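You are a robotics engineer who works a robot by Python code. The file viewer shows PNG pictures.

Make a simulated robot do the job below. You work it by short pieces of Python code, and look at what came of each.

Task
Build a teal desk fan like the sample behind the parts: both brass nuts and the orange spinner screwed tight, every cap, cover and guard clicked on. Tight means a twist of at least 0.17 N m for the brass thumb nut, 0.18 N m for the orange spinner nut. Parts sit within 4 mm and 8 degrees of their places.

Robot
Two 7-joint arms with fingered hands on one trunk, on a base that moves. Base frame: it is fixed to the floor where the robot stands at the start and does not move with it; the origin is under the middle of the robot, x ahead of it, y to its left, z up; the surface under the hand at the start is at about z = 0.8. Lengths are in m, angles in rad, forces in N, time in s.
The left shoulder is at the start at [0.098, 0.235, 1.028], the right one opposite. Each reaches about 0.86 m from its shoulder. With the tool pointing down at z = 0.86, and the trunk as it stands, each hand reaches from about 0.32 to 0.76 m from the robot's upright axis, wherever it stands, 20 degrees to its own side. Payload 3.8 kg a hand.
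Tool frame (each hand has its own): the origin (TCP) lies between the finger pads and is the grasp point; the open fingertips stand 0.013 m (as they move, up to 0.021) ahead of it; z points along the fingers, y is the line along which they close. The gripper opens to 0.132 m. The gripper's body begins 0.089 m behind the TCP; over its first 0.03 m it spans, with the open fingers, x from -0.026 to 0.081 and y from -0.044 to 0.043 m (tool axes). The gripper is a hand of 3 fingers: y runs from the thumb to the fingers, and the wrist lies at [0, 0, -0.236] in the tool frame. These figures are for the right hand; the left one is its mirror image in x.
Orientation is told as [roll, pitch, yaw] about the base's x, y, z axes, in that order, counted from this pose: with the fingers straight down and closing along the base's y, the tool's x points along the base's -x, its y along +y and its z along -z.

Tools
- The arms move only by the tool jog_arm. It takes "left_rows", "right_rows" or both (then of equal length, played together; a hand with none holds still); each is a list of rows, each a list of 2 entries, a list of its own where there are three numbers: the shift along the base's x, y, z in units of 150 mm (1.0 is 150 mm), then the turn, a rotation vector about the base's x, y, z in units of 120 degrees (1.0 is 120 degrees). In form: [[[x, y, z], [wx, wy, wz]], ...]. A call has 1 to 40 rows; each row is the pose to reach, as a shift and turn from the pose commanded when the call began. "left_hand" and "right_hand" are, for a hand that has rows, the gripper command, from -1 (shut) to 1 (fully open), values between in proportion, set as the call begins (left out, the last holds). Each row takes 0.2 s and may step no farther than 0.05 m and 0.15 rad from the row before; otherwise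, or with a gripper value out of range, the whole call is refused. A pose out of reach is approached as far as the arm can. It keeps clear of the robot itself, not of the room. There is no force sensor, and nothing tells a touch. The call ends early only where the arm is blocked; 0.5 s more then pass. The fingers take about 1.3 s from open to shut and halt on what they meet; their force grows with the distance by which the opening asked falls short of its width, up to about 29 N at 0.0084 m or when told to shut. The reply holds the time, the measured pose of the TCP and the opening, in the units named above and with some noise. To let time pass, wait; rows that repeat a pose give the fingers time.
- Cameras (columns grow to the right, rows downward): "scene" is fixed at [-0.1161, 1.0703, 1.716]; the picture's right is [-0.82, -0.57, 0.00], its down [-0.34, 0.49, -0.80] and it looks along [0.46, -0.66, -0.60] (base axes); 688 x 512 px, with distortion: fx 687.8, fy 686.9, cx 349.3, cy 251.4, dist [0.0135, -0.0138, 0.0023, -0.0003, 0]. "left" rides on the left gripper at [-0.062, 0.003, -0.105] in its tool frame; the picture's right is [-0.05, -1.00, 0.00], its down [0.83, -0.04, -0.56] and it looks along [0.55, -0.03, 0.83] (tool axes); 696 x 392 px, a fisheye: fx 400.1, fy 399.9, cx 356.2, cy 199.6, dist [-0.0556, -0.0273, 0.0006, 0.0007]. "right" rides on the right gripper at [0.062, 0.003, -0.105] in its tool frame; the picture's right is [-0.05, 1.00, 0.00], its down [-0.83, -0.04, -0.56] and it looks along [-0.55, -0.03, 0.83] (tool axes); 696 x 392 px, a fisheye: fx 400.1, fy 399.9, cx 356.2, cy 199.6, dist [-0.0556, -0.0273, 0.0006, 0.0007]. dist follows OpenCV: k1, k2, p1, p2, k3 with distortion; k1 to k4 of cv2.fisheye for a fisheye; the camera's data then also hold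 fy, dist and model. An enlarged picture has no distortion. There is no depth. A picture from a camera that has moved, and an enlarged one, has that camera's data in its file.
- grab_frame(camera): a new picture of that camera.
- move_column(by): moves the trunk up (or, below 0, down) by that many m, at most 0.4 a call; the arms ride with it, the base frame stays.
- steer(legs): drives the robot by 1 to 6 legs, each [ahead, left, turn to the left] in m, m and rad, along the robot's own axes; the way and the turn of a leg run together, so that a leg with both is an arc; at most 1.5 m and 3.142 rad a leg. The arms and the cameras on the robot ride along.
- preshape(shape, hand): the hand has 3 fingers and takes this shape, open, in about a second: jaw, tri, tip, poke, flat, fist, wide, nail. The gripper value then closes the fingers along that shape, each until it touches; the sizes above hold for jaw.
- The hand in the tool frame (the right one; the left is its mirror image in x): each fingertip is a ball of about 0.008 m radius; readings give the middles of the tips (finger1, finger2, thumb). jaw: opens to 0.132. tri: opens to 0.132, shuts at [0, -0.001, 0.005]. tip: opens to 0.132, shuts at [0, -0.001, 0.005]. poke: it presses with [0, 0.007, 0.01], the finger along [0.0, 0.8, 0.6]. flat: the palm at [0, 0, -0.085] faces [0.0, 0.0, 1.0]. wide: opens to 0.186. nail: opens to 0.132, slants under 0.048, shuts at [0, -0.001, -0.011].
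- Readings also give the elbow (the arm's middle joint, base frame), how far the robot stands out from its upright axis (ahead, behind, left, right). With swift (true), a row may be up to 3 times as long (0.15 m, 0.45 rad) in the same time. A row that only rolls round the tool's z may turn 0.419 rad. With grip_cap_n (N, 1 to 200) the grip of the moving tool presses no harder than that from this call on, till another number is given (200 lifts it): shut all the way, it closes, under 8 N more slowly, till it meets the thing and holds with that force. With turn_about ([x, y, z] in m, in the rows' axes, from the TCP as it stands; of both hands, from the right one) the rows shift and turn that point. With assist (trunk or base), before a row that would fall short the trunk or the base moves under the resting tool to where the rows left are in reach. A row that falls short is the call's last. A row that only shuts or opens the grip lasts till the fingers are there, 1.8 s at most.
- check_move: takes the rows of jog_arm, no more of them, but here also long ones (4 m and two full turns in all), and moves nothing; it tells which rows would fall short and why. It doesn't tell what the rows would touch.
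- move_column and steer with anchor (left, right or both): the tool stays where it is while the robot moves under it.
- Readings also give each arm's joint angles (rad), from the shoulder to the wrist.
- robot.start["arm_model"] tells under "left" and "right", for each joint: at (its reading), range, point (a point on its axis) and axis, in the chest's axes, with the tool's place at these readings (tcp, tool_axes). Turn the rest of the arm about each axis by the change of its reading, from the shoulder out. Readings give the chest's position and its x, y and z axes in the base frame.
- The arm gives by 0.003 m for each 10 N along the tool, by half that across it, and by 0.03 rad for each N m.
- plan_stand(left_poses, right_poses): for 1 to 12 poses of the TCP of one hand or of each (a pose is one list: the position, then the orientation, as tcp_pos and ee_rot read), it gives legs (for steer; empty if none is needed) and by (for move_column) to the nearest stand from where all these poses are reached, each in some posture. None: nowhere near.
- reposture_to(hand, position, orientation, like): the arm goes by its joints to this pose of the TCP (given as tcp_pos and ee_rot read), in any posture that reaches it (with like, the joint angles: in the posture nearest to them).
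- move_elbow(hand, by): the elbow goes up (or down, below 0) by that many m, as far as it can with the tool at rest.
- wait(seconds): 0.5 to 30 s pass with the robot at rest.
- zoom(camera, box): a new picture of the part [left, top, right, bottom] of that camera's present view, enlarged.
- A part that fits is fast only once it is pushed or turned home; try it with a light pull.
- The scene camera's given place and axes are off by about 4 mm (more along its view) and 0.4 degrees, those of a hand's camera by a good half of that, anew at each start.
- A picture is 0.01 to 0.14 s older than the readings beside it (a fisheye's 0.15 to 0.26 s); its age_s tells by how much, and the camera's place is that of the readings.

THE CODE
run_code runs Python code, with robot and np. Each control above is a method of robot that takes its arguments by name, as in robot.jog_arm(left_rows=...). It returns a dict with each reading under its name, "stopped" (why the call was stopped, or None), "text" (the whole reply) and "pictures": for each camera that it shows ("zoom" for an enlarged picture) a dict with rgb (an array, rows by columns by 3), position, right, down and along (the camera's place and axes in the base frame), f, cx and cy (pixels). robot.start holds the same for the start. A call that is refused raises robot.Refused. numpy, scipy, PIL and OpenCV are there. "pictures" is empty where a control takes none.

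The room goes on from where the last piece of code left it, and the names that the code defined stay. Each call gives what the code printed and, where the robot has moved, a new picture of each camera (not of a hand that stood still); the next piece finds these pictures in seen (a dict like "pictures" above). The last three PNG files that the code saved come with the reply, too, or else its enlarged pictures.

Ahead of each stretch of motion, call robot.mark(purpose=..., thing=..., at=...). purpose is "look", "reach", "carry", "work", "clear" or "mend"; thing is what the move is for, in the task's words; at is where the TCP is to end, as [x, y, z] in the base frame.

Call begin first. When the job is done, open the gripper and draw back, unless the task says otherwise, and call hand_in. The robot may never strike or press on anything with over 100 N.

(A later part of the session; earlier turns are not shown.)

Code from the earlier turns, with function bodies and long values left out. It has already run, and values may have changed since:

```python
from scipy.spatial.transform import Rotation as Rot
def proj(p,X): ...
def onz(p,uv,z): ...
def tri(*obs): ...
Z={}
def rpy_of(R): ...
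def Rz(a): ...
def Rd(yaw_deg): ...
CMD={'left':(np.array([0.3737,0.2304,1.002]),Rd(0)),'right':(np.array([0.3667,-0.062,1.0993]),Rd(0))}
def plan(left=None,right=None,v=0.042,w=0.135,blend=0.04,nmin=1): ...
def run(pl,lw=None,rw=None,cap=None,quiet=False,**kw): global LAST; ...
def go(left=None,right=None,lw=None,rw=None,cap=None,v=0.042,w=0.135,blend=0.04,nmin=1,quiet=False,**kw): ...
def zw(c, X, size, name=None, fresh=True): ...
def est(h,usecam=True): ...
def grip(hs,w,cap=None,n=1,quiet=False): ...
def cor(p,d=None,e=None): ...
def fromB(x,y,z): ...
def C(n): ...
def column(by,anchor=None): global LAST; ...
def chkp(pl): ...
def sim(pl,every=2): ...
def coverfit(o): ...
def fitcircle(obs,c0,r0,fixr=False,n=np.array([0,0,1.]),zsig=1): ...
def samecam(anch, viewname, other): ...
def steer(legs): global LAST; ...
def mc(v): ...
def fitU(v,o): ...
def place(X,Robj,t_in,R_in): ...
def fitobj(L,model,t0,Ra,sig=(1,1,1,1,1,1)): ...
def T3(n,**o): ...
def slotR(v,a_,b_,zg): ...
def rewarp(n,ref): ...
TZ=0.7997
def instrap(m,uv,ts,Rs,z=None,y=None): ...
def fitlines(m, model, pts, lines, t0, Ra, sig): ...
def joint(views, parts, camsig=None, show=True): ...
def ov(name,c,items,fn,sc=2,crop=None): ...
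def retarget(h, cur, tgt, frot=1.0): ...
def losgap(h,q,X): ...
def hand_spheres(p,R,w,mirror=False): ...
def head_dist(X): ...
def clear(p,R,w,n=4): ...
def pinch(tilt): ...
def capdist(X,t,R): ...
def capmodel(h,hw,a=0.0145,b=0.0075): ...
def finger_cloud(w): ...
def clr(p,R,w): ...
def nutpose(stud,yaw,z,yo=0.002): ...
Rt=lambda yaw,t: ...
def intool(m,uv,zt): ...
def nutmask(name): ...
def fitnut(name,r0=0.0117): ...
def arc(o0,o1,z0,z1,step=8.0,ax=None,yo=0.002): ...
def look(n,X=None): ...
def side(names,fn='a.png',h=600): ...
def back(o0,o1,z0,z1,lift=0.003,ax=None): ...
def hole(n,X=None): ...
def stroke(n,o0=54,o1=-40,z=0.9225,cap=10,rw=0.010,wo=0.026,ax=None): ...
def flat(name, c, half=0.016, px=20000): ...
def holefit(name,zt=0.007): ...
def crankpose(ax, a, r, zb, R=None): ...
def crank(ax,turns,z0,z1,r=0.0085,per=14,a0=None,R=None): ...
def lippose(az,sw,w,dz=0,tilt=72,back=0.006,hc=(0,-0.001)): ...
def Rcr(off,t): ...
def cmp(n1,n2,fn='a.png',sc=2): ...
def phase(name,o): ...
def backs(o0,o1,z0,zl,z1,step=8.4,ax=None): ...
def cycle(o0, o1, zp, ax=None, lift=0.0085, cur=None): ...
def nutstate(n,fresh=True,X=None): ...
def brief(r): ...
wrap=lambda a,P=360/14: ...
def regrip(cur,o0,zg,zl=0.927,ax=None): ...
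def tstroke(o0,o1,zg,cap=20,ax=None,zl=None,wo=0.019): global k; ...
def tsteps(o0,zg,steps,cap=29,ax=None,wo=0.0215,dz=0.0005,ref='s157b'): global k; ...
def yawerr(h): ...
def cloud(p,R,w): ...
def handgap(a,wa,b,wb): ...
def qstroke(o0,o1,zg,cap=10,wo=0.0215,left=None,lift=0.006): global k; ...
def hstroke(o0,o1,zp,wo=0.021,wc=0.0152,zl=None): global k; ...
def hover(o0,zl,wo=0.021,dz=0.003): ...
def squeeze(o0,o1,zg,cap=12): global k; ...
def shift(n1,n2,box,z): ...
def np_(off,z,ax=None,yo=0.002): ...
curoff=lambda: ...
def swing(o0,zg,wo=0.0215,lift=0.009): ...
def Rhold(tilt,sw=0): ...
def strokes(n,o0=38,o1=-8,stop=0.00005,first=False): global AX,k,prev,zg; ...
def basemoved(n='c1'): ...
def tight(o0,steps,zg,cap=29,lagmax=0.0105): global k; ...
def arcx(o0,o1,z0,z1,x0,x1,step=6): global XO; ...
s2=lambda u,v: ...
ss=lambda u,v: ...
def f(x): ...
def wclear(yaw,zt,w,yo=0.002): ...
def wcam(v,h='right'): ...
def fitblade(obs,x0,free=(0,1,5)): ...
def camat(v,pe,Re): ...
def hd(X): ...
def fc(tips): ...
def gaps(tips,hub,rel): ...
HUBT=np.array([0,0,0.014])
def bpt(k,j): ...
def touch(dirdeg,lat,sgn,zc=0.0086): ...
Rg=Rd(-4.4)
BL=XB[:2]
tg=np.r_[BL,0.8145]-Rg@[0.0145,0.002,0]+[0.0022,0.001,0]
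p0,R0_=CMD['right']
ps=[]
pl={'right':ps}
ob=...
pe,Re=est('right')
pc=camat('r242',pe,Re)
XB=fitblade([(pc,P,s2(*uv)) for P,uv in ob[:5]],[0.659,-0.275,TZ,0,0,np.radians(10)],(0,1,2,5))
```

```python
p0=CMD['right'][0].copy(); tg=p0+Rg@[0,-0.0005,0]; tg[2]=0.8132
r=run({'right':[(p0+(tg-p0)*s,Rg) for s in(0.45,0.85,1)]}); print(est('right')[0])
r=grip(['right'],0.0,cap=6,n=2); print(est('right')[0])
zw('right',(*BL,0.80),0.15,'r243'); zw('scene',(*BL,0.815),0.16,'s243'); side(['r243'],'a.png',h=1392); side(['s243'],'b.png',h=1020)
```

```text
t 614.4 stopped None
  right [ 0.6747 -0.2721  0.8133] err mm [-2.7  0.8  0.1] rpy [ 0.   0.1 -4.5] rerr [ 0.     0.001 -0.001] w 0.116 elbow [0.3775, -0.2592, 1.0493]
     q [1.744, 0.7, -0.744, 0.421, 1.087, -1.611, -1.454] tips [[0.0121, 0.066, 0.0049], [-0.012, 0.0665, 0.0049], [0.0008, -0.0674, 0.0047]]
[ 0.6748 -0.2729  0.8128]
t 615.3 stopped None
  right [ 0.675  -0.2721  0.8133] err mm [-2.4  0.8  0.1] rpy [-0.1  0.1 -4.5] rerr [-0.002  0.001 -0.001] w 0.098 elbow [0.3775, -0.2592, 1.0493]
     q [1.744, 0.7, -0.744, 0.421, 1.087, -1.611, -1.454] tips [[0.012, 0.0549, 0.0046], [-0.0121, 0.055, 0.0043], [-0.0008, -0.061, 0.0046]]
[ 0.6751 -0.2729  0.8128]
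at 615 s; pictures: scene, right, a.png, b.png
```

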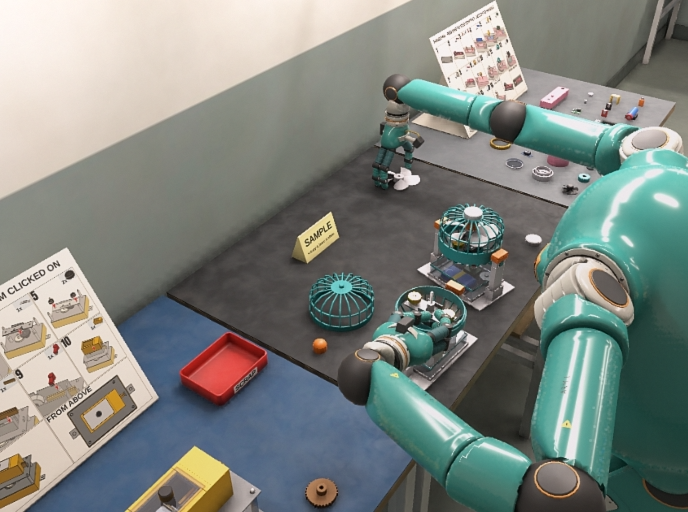

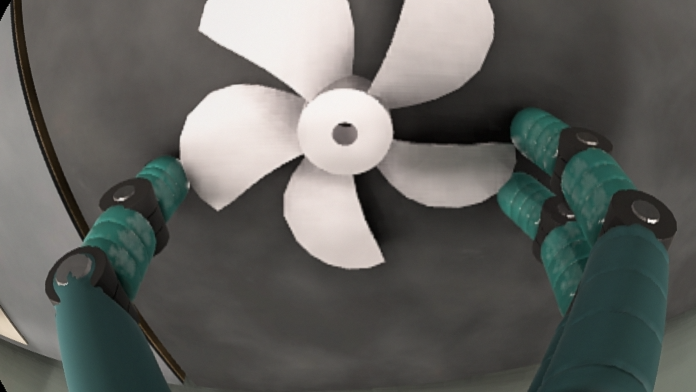

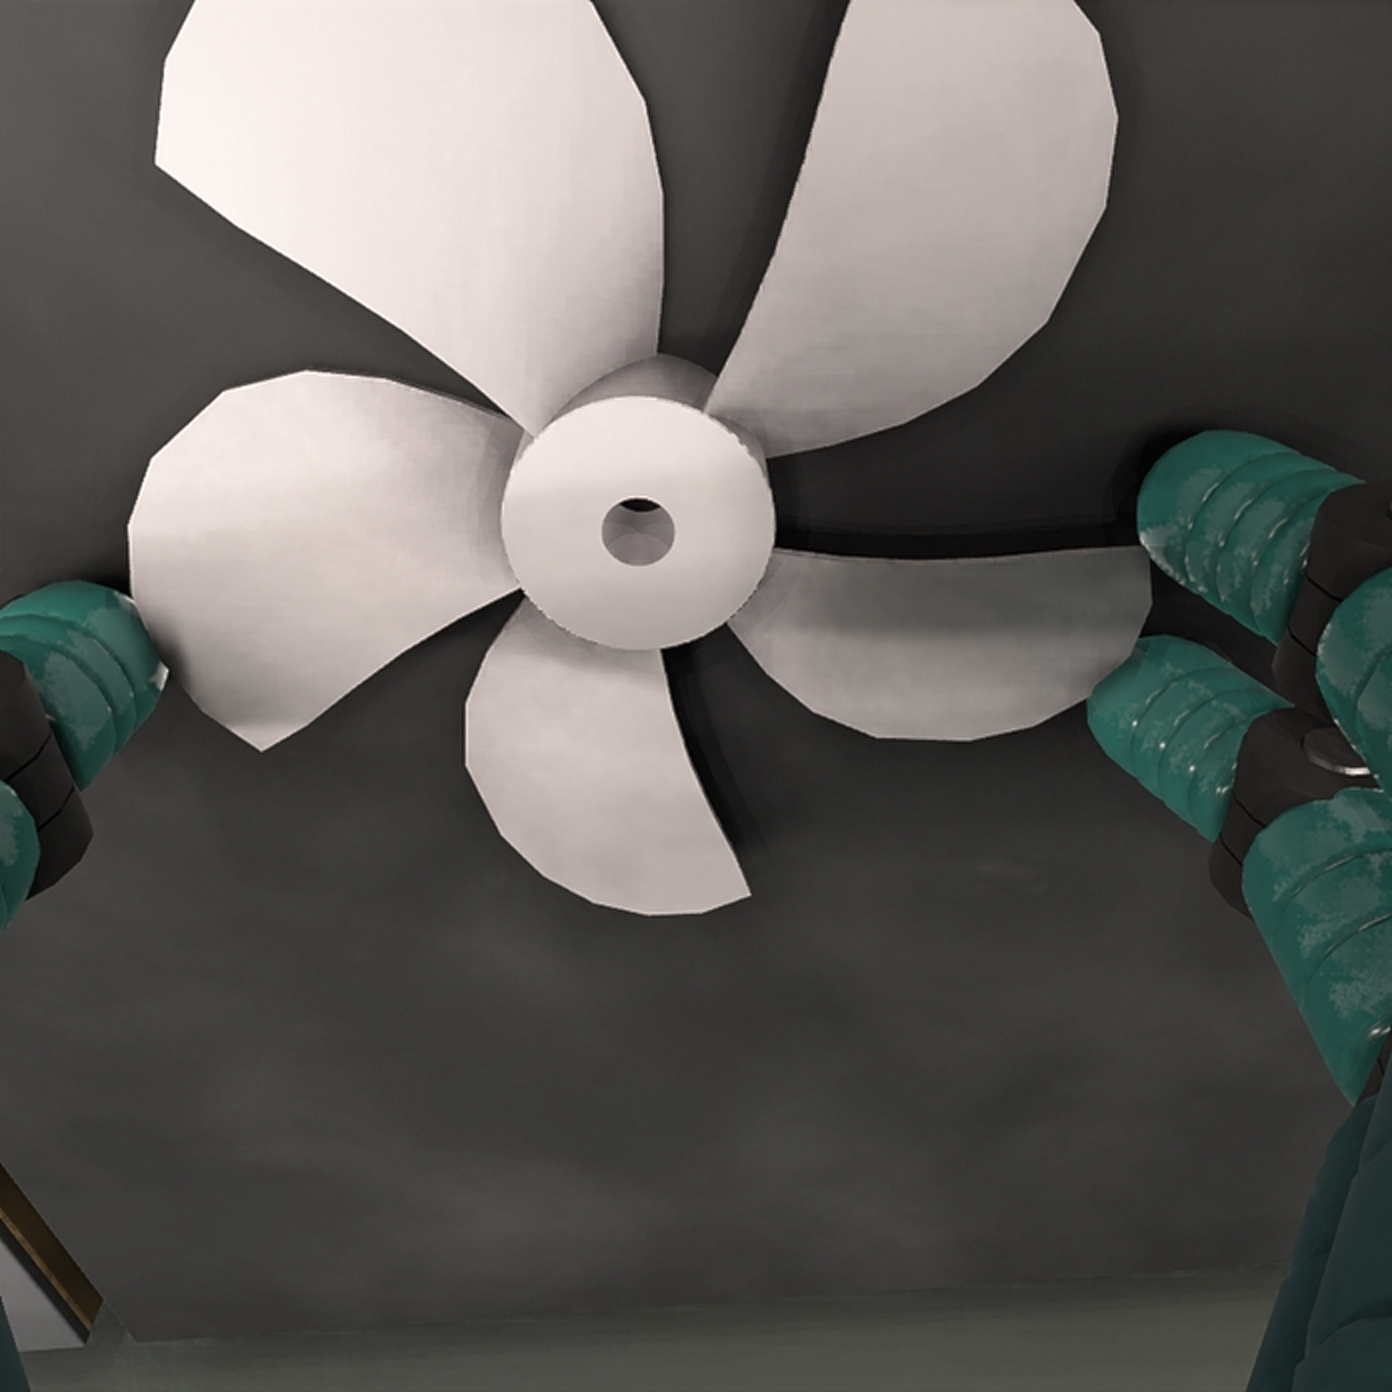

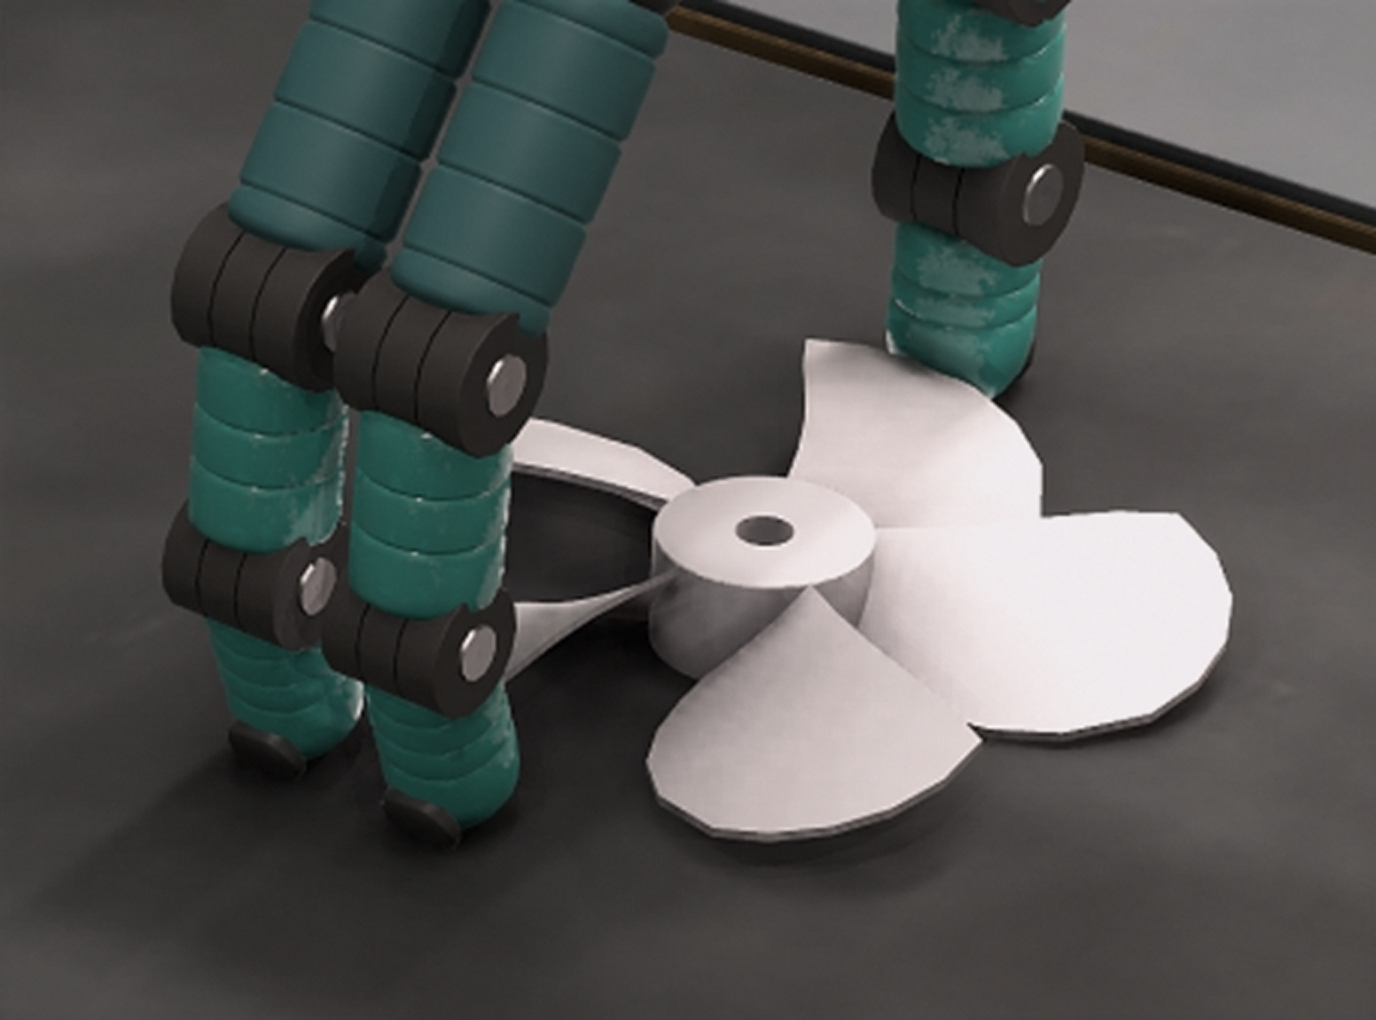

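```python
robot.mark(purpose='carry',thing='white blade',at=[0.301,0.229,0.935])
p0=CMD['right'][0].copy()
r=run({'right':[(p0+[0,0,dz],Rg) for dz in(0.002,0.007,0.011,0.013,0.013)]}); print(est('right')[0])
zw('right',np.r_[BL,0.813],0.15,'r244'); zw('scene',(*BL,0.815),0.16,'s244'); side(['r244'],'a.png',h=1392); side(['s243','s244'],'b.png',h=680)
```

```text
t 616.4 stopped None
  right [ 0.6742 -0.2731  0.826 ] err mm [-3.2 -0.2 -0.2] rpy [-0.1  0.1 -4.5] rerr [-0.002  0.001 -0.001] w 0.0932 elbow [0.3755, -0.2583, 1.0574]
     q [1.756, 0.714, -0.74, 0.44, 1.086, -1.635, -1.447] tips [[0.0119, 0.0524, 0.0054], [-0.0126, 0.0535, 0.0048], [0.0001, -0.0606, 0.0036]]
[ 0.6748 -0.2739  0.8259]
at 616 s; pictures: scene, right, a.png, b.png
```

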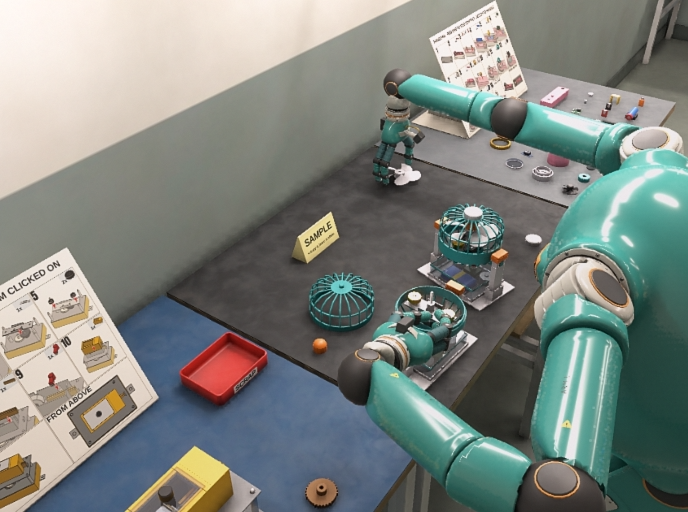

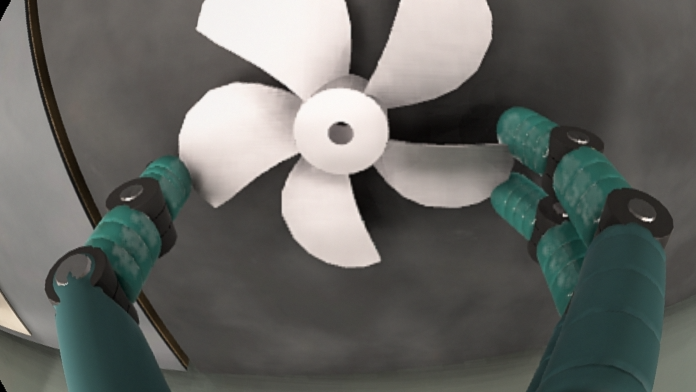

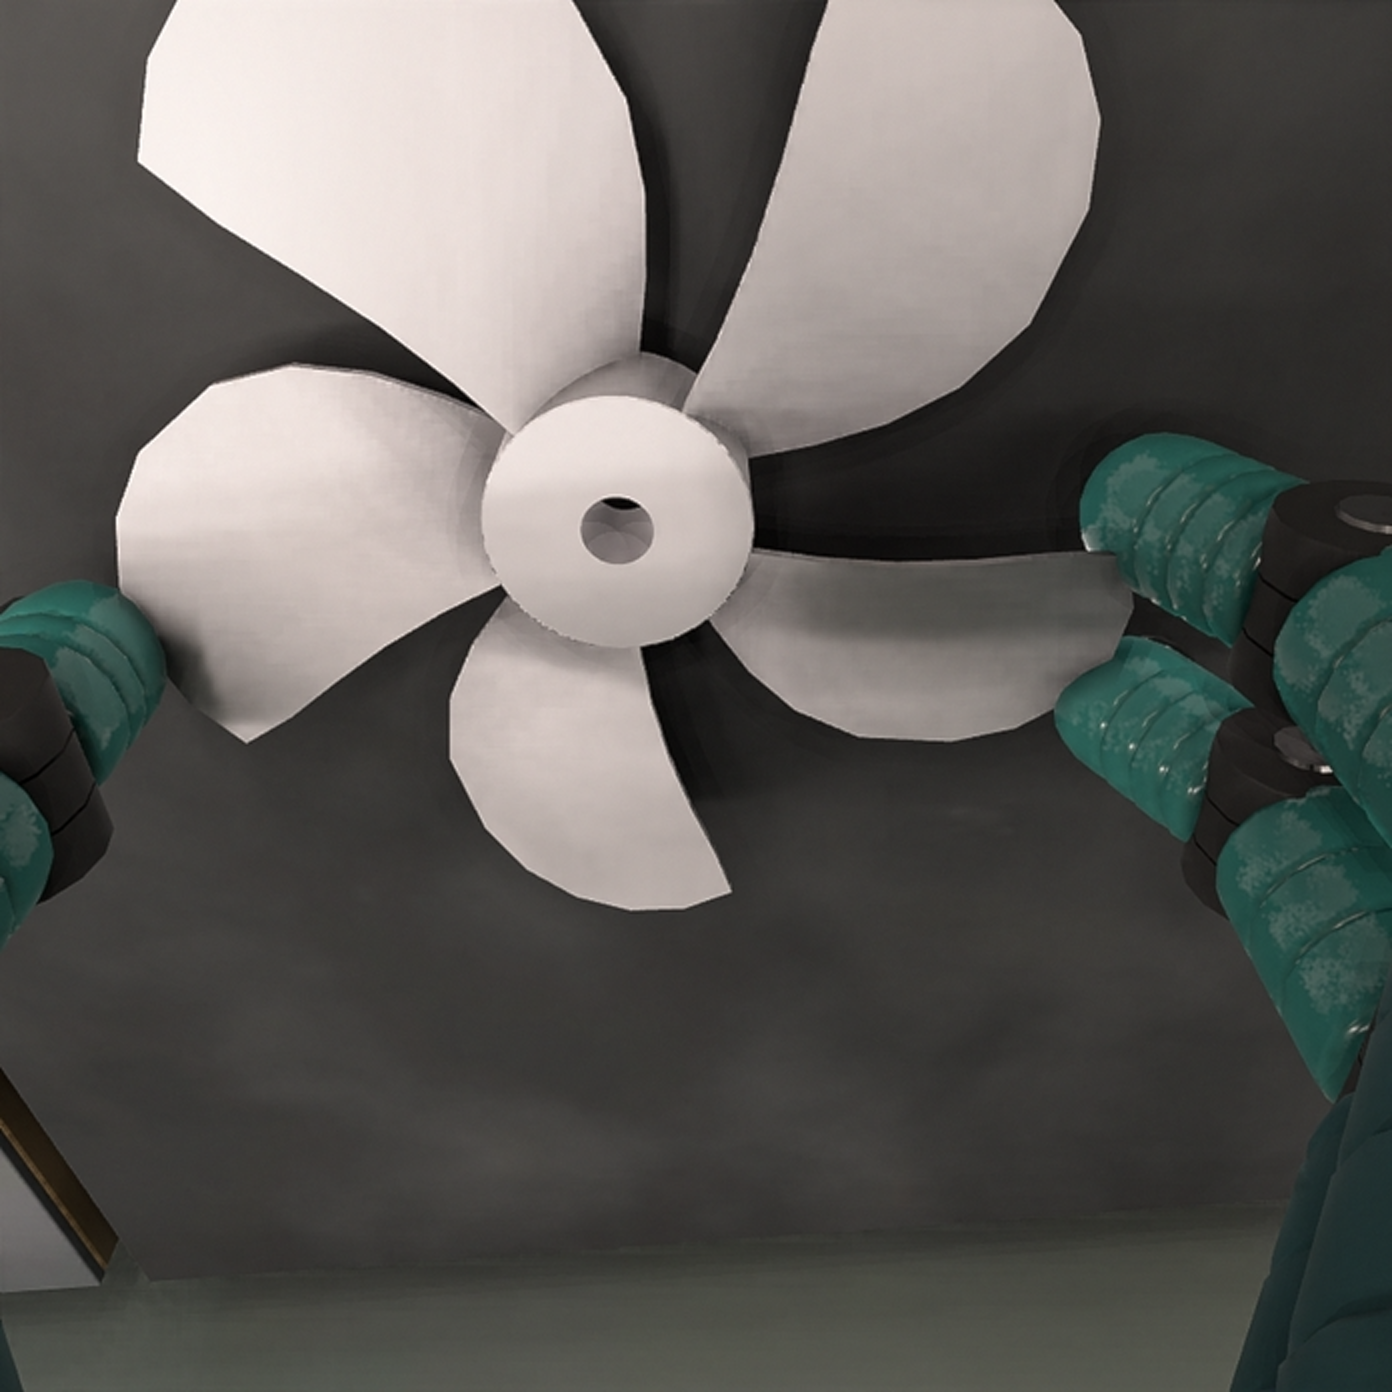

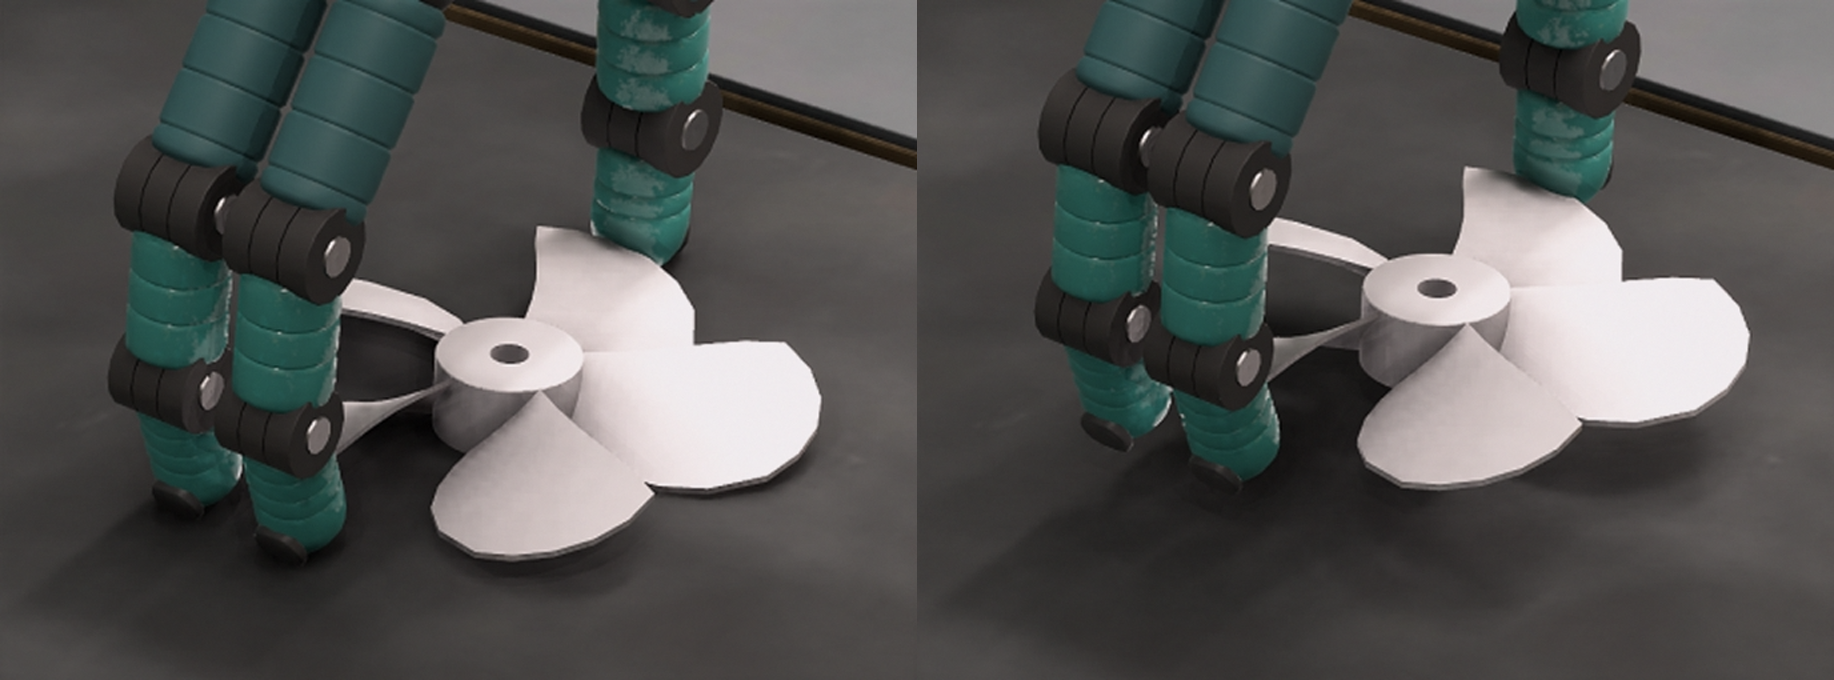

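```python
LAST=robot.wait(seconds=1.0); brief(LAST); print(LAST['right_fingertips'])
zw('right',np.r_[BL,0.813],0.15,'r245'); 
def bladein(v,ob,x0=None):
    pe,Re=est('right'); pc=camat(v,pe,Re)
    x0=[*(pe+Re@[0.0145,0,0.014]),0,0,rpy_of(Re)[2]+np.radians(12)]
    X=fitblade([(pc,P,s2(*uv)) for P,uv in ob],x0,range(6)); Rb_=Rot.from_rotvec([X[3],X[4],0]).as_matrix()
    print(' hub bottom in tool',np.round(Re.T@(X[:3]-pe)*1000,1),'top',np.round(Re.T@(X[:3]+Rb_@HUBT-pe)*1000,1),'axis in tool',np.round(Re.T@Rb_[:,2],3)); return X
X=bladein('r243',[(HUBT,(638,532)),(bpt(3,0),(155,164)),(bpt(4,0),(262,751)),(bpt(0,0),(751,895)),(bpt(1,1),(1152,604)),(bpt(4,6),(222,391)),(bpt(4,4),(128,526)),(bpt(2,4),(1117,117)),(bpt(1,5),(971,740)),(bpt(3,1),(164,61))])
X=bladein('r244',[(HUBT,(617,530)),(bpt(3,0),(137,161)),(bpt(4,0),(246,743)),(bpt(0,0),(732,892)),(bpt(1,1),(1133,607)),(bpt(4,6),(210,385)),(bpt(4,4),(116,517)),(bpt(2,4),(1100,120)),(bpt(1,5),(950,741)),(bpt(3,1),(147,58))])
side(['r245'],'a.png',h=1392)
```

```text
t 617.4 None errR [-3.   0.2 -0.2] errL [-0.8  0.7  1.6] w 0.0932 0.0041
[[0.0119, 0.0524, 0.0054], [-0.0126, 0.0535, 0.0048], [0.0001, -0.0606, 0.0036]]
[ 0.66   -0.2727  0.8115] [ 0.1 -0.   7.6] res [-0.  -0.6 -0.1 -0.  -0.   0.5  0.3  0.2  1.  -0.8  0.8  0.2  0.1 -0.8  0.1  0.8 -1.3  0.2 -0.7  0.2]
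 hub bottom in tool [15.  -0.  14.3] top [15.  -0.1  0.3] axis in tool [ 0.001 -0.004 -1.   ]
[ 0.6596 -0.2735  0.8112] [1.3 0.3 7.4] res [ 0.  -0.5  0.5 -0.2  0.2 -0.  -0.3  0.   0.8 -0.3 -0.1  0.3 -0.2 -0.3 -0.1  0.6 -0.1 -0.  -0.6  0.3]
 hub bottom in tool [15.2 -0.9 14.6] top [15.1 -1.2  0.6] axis in tool [-0.006 -0.023 -1.   ]
at 617 s; pictures: scene, a.png
```

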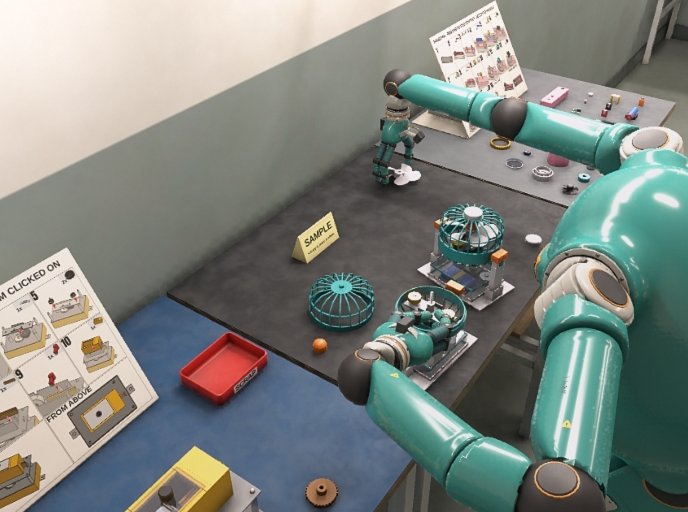

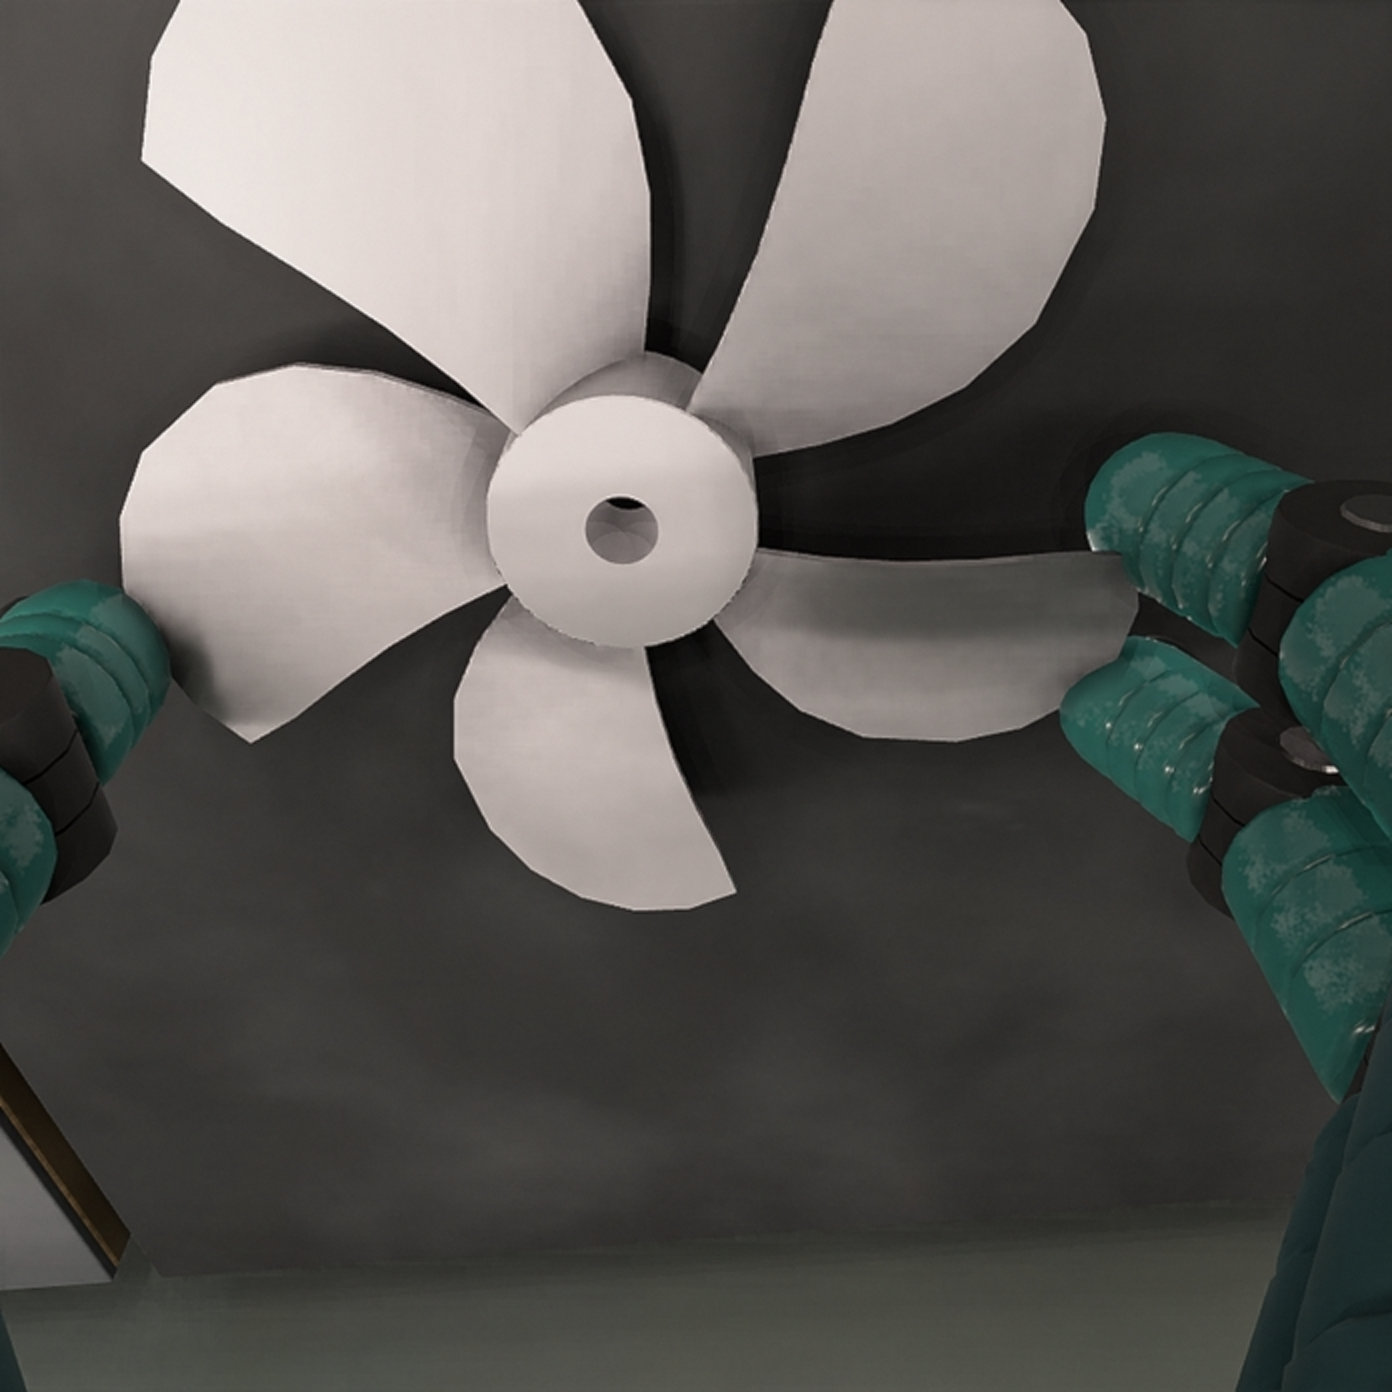

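```python
SH,res=tri((cor(Z['r235']),(347,143)),(cor(Z['l235']),(338,337))); print(SH,res)
HB=np.array([0.0152,-0.0009,0.0146]); AXT=np.array([-0.006,-0.021,-1.0]); AXT/=np.linalg.norm(AXT)
def blpose(hub,yaw):
    R=Rd(yaw); a=R@AXT; R=Rot.from_rotvec(np.cross(a,[0,0,1])).as_matrix()@R
    return np.array(hub)-R@HB,R
YB=-1.0
hov=blpose([SH[0]+0.002,SH[1]+0.001,0.953],YB); print(hov[0],np.degrees(rpy_of(hov[1])),handgap(CMD['left'],0.004,hov,0.095),handgap(CMD['left'],0.004,blpose([SH[0],SH[1],0.920],YB),0.115))
r=go(right=[((0.668,-0.268,0.85),Rg),((0.60,-0.23,0.875),Rg)],blend=0.02,v=0.03)
if not r['stopped']:
    r=column(0.09,anchor='left')
    pl=plan(right=[((0.56,-0.05,0.985),Rd(-3)),((0.46,0.19,0.99),Rd(-2)),(hov[0]+[0.03,0,0.014],hov[1]),hov],blend=0.06,v=0.036); sim(pl,3); chkp(pl)
```

```text
[0.2932 0.2326 0.9463] [0.0011 0.0011]
[0.3103 0.2346 0.9677] [-1.2029 -0.3437 -0.9964] 22.8 19.4
t 619.1 stopped None
  right [ 0.5991 -0.2315  0.8731] err mm [-0.9 -1.5 -1.9] rpy [-0.1 -0.1 -4.5] rerr [-0.002 -0.001 -0.001] w 0.0931 elbow [0.3336, -0.3519, 1.0408]
     q [1.578, 0.991, -0.74, 1.253, 1.307, -1.824, -0.962] tips [[0.0119, 0.0524, 0.0054], [-0.0126, 0.0535, 0.0048], [0.0001, -0.0606, 0.0036]]
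t: 621.2
left_tcp_pos: [0.2498, 0.3153, 0.9646]
left_ee_rot: [0.002, 1.255, 1.656]
left_width: 0.0041
left_shape: jaw
left_fingertips: [[-0.013, 0.0101, 0.005], [0.0122, 0.01, 0.0045], [-0.0006, -0.0112, 0.0046]]
left_joint angles: [-0.333, 1.487, 0.033, 2.056, -0.41, 1.011, -0.239]
left_elbow: [-0.0316, 0.6242, 1.1489]
right_tcp_pos: [0.5981, -0.2318, 0.9625]
right_ee_rot: [0.002, 0.003, -0.079]
right_width: 0.0931
right_shape: jaw
right_fingertips: [[0.0119, 0.0524, 0.0054], [-0.0126, 0.0535, 0.0048], [0.0001, -0.0606, 0.0036]]
right_joint angles: [1.382, 0.688, -0.616, 0.845, 1.054, -1.822, -1.201]
right_elbow: [0.3099, -0.2912, 1.1388]
trunk travel left (down, up): [-0.475, 0.007]
robot x, y, heading: [-0.0175, 0.0609, 0.001]
stands out: [0.664, 0.28, 0.63, 0.424]
chest position: [-0.0311, 0.0588, 1.179]
chest axes: [[0.9877, 0.0, -0.1565], [0.0, 1.0, 0.0001], [0.1565, -0.0001, 0.9877]]
t 621.2 stopped None
  left [0.2498 0.3153 0.9646] err mm [-0.2  0.3  1.6] rpy [ 0.1 71.9 94.9] rerr [ 0.002  0.001 -0.002] w 0.0041 elbow [-0.0316, 0.6242, 1.1489]
     q [-0.333, 1.487, 0.033, 2.056, -0.41, 1.011, -0.239] tips [[-0.013, 0.0101, 0.005], [0.0122, 0.01, 0.0045], [-0.0006, -0.0112, 0.0046]]
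  right [ 0.5981 -0.2318  0.9625] err mm [-1.9 -1.8 -2.5] rpy [ 0.1  0.2 -4.5] rerr [ 0.002  0.003 -0.002] w 0.0931 elbow [0.3099, -0.2912, 1.1388]
     q [1.382, 0.688, -0.616, 0.845, 1.054, -1.822, -1.201] tips [[0.0119, 0.0524, 0.0054], [-0.0126, 0.0535, 0.0048], [0.0001, -0.0606, 0.0036]]
0  r [ 0.598 -0.221  0.966] el [ 0.31 -0.29  1.14] e0 gap 0.48
3  r [ 0.577 -0.128  0.976] el [ 0.32 -0.26  1.13] e0 gap 0.48
6  r [ 0.549 -0.026  0.985] el [ 0.33 -0.2   1.13] e0 gap 0.43
9  r [0.509 0.071 0.988] el [ 0.33 -0.14  1.12] e0 gap 0.34
12  r [0.465 0.167 0.989] el [ 0.31 -0.07  1.13] e0 gap 0.25
15  r [0.377 0.221 0.984] el [ 0.29 -0.04  1.11] e0 gap 0.16
18  r [0.31  0.234 0.968] el [ 0.29 -0.04  1.1 ] e0 gap 0.10
{'right': [1.48, -0.11, -0.87, 1.4, 1.1, -2.01, 0.03]}
19 rows: every row is in reach
right fingertips at the last pose, as now bent (base frame): [[0.298, 0.287, 0.961], [0.322, 0.287, 0.961], [0.307, 0.174, 0.964]]
at 621 s; pictures: scene, right
```

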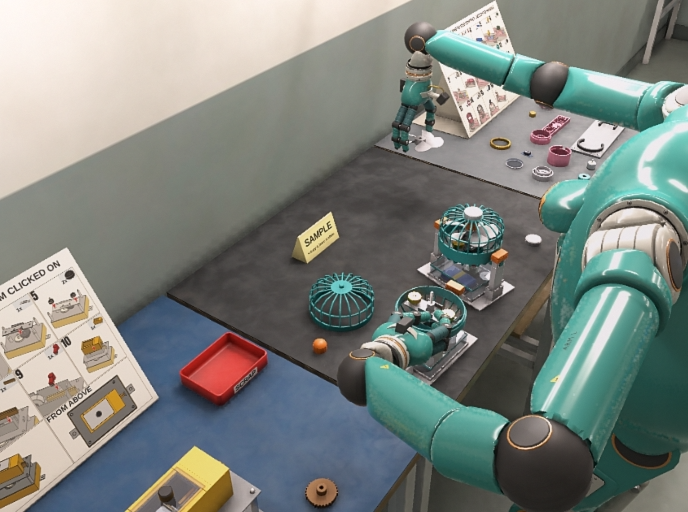

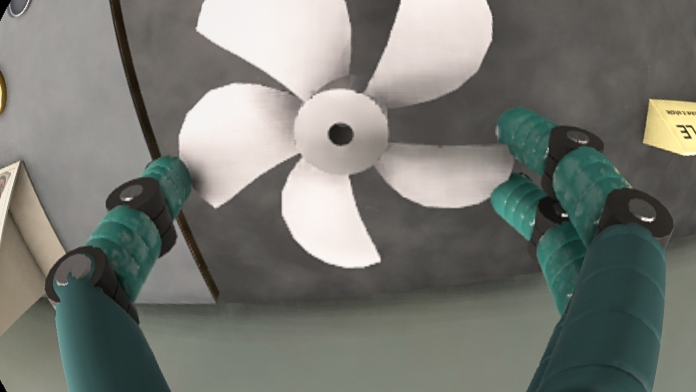

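```python
zw('left',fromB(0,0,0.93),0.14,'l246'); zw('left',(0.29,0.23,0.94),0.04,'l246s'); zw('scene',(0.287,0.23,0.92),0.17,'s246'); side(['l246','l246s'],'a.png',h=930); side(['s246'],'b.png',h=1020)
```

```text
at 621 s; pictures: a.png, b.png
```

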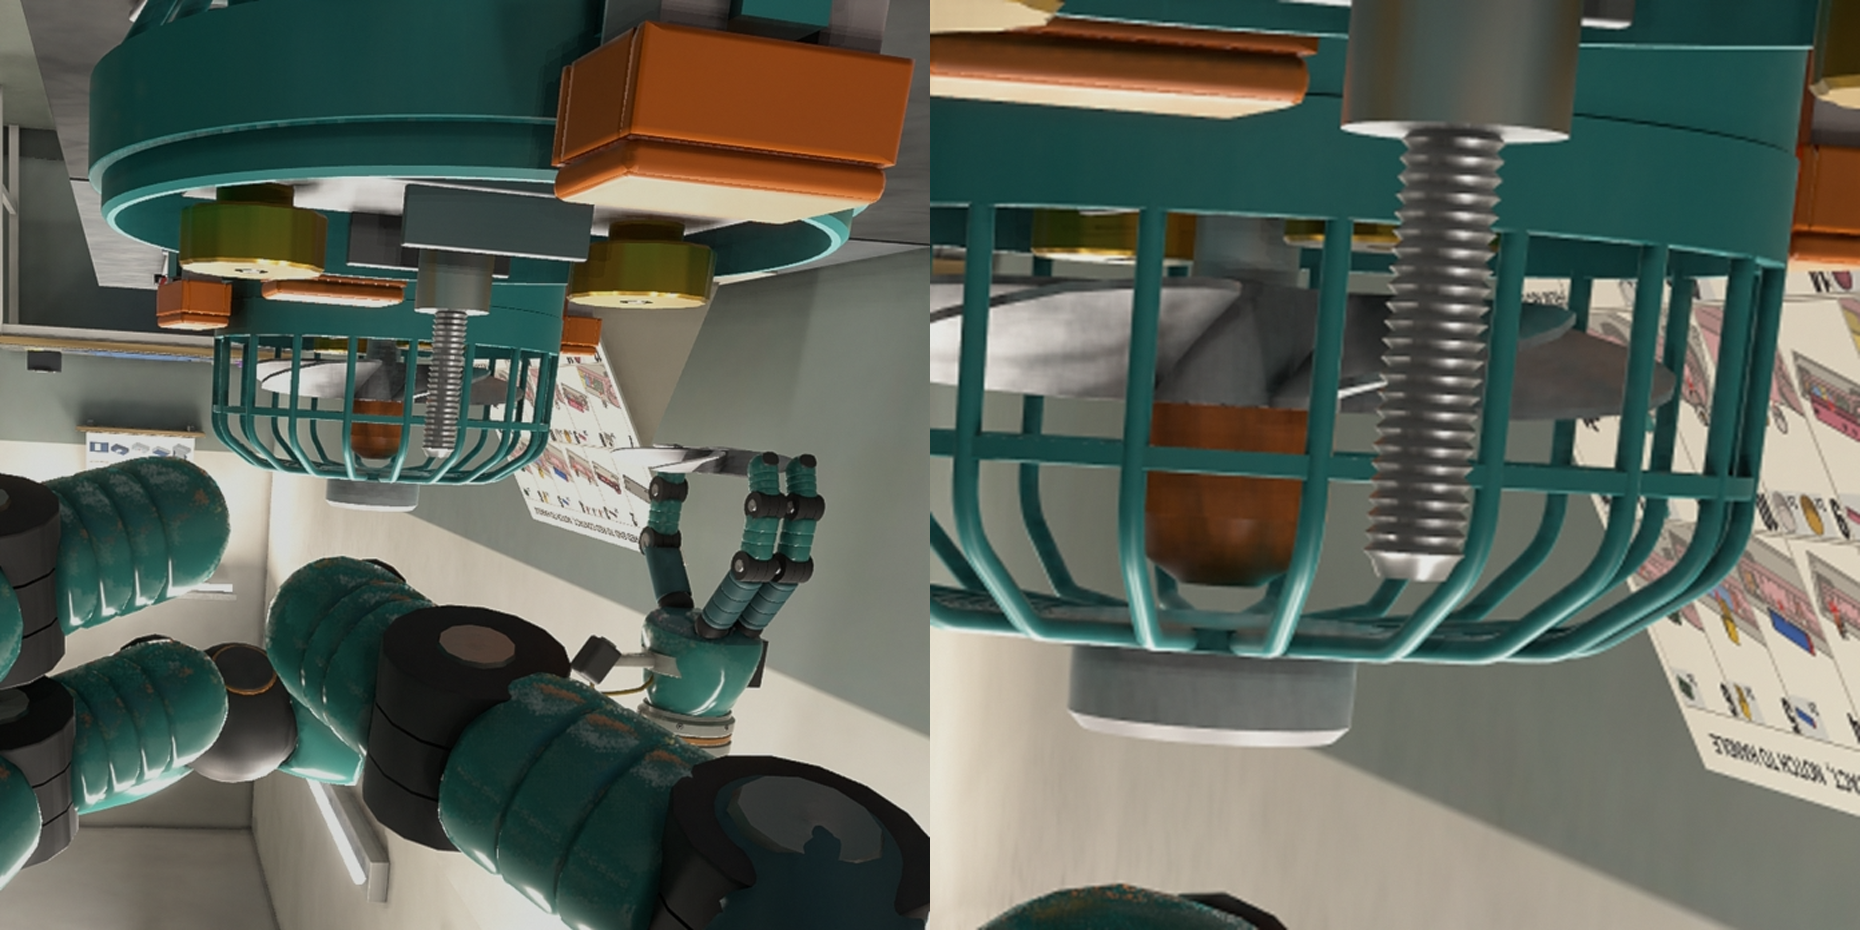

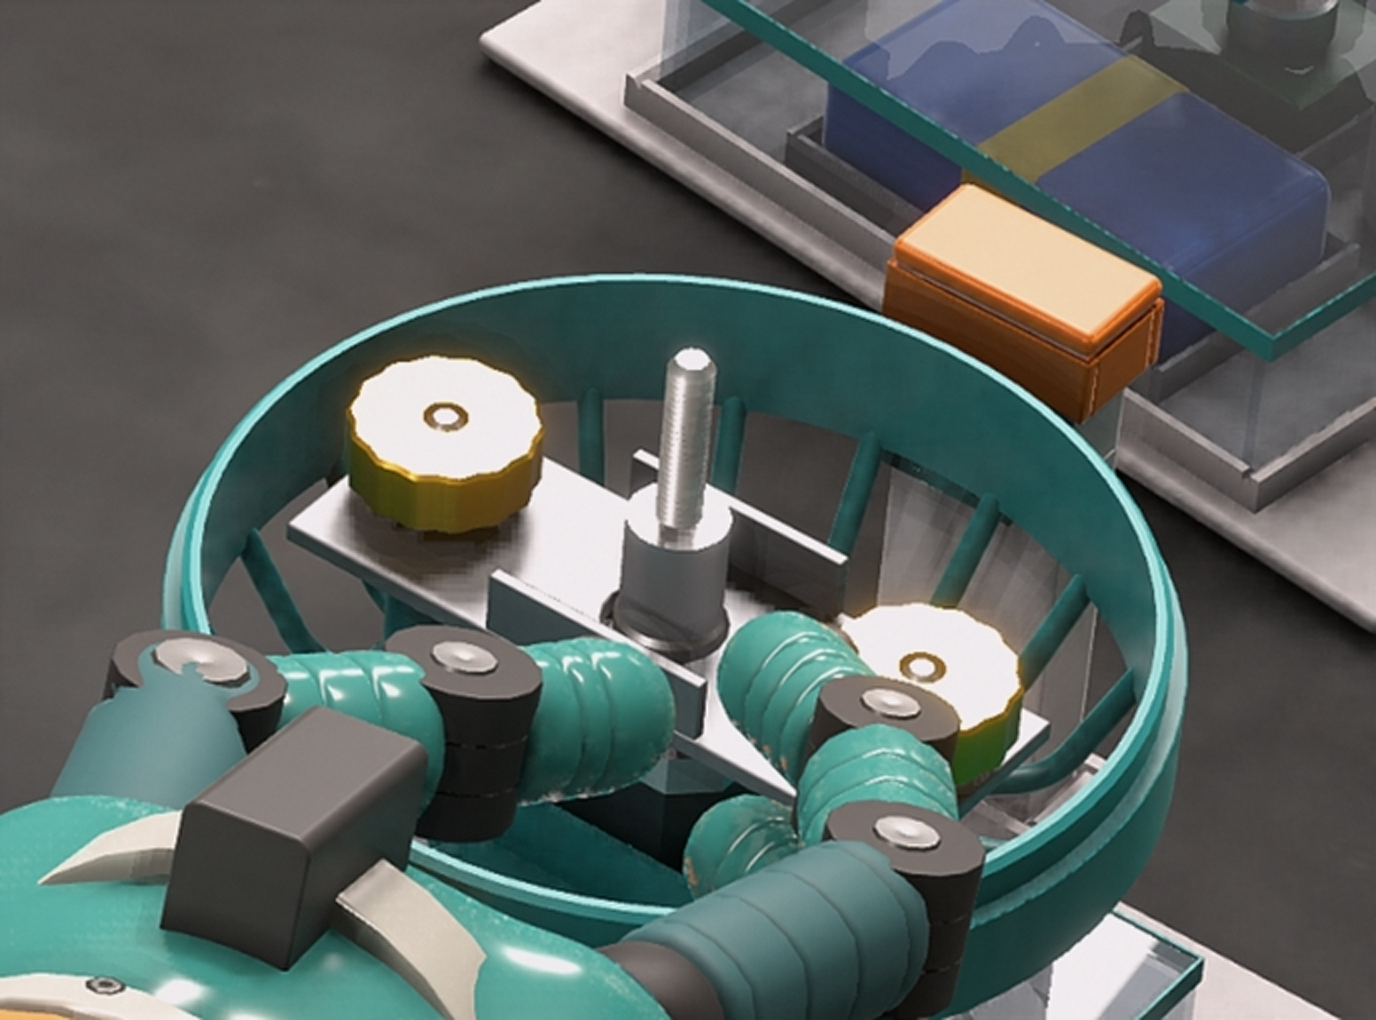

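```python
k=696/930; sl=lambda u,v:((u+0.5)*k-0.5,(v+0.5)*k-0.5)
pL_=camat('l246s',*est('left')); pL2=camat('l246',*est('left')); pS=cor(Z['s246'],e=np.zeros(6))
tip,res=tri((pL_,sl(1412-930,580)),(pS,s2(692,358))); print('tip',tip,res)
foot,res=tri((pL_,sl(1456-930,132)),(pS,s2(679,520))); print('foot',foot,res,(tip-foot)/np.linalg.norm(tip-foot))
a,res=tri((pL2,sl(252,270)),(pS,s2(922,667))); print('A',a,res)
b,res=tri((pL2,sl(637,301)),(pS,s2(445,415))); print('B',b,res,(a+b)/2,b-a)
print(onz(pS,s2(692,358),0.9447),onz(pS,s2(679,520),0.920))
```

```text
tip [0.2911 0.2334 0.9462] [0.0007 0.0007]
foot [0.2907 0.2344 0.9213] [0.0009 0.0009] [ 0.0187 -0.0389  0.9991]
A [0.2552 0.2365 0.9168] [0.0008 0.0008]
B [0.3265 0.2292 0.9171] [0.0005 0.0005] [0.2908 0.2329 0.917 ] [ 0.0713 -0.0073  0.0003]
[0.2912 0.2317 0.9447] [0.2904 0.2331 0.92  ]
at 621 s; pictures: none, as the robot has not moved
```

```python
SH=np.array([0.2912,0.2325,0.9455])
YB=-3.0
hov=blpose([SH[0]+0.0025,SH[1]+0.001,0.953],YB)
pl=plan(right=[((0.56,-0.05,0.985),Rd(-4)),((0.46,0.19,0.99),Rd(-3)),(hov[0]+[0.03,0,0.014],hov[1]),hov],blend=0.06,v=0.036)
pl['right'].append(hov)
r=run(pl)
pe,Re=est('right'); zw('left',(0.29,0.233,0.95),0.07,'l247'); zw('right',pe+Re@HB,0.14,'r247'); side(['r247'],'a.png',h=1392); side(['l247'],'b.png',h=1392)
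```

```text
t 625.4 stopped None
  right [0.306  0.2346 0.968 ] err mm [-2.9  0.7  0.3] rpy [-1.  -0.3 -3.3] rerr [ 0.004 -0.    -0.005] w 0.093 elbow [0.3115, -0.0571, 1.1665]
     q [1.705, 0.044, -1.129, 1.424, 1.442, -1.731, 0.178] tips [[0.0119, 0.0524, 0.0054], [-0.0126, 0.0535, 0.0048], [0.0001, -0.0606, 0.0036]]
at 625 s; pictures: scene, right, a.png, b.png
```

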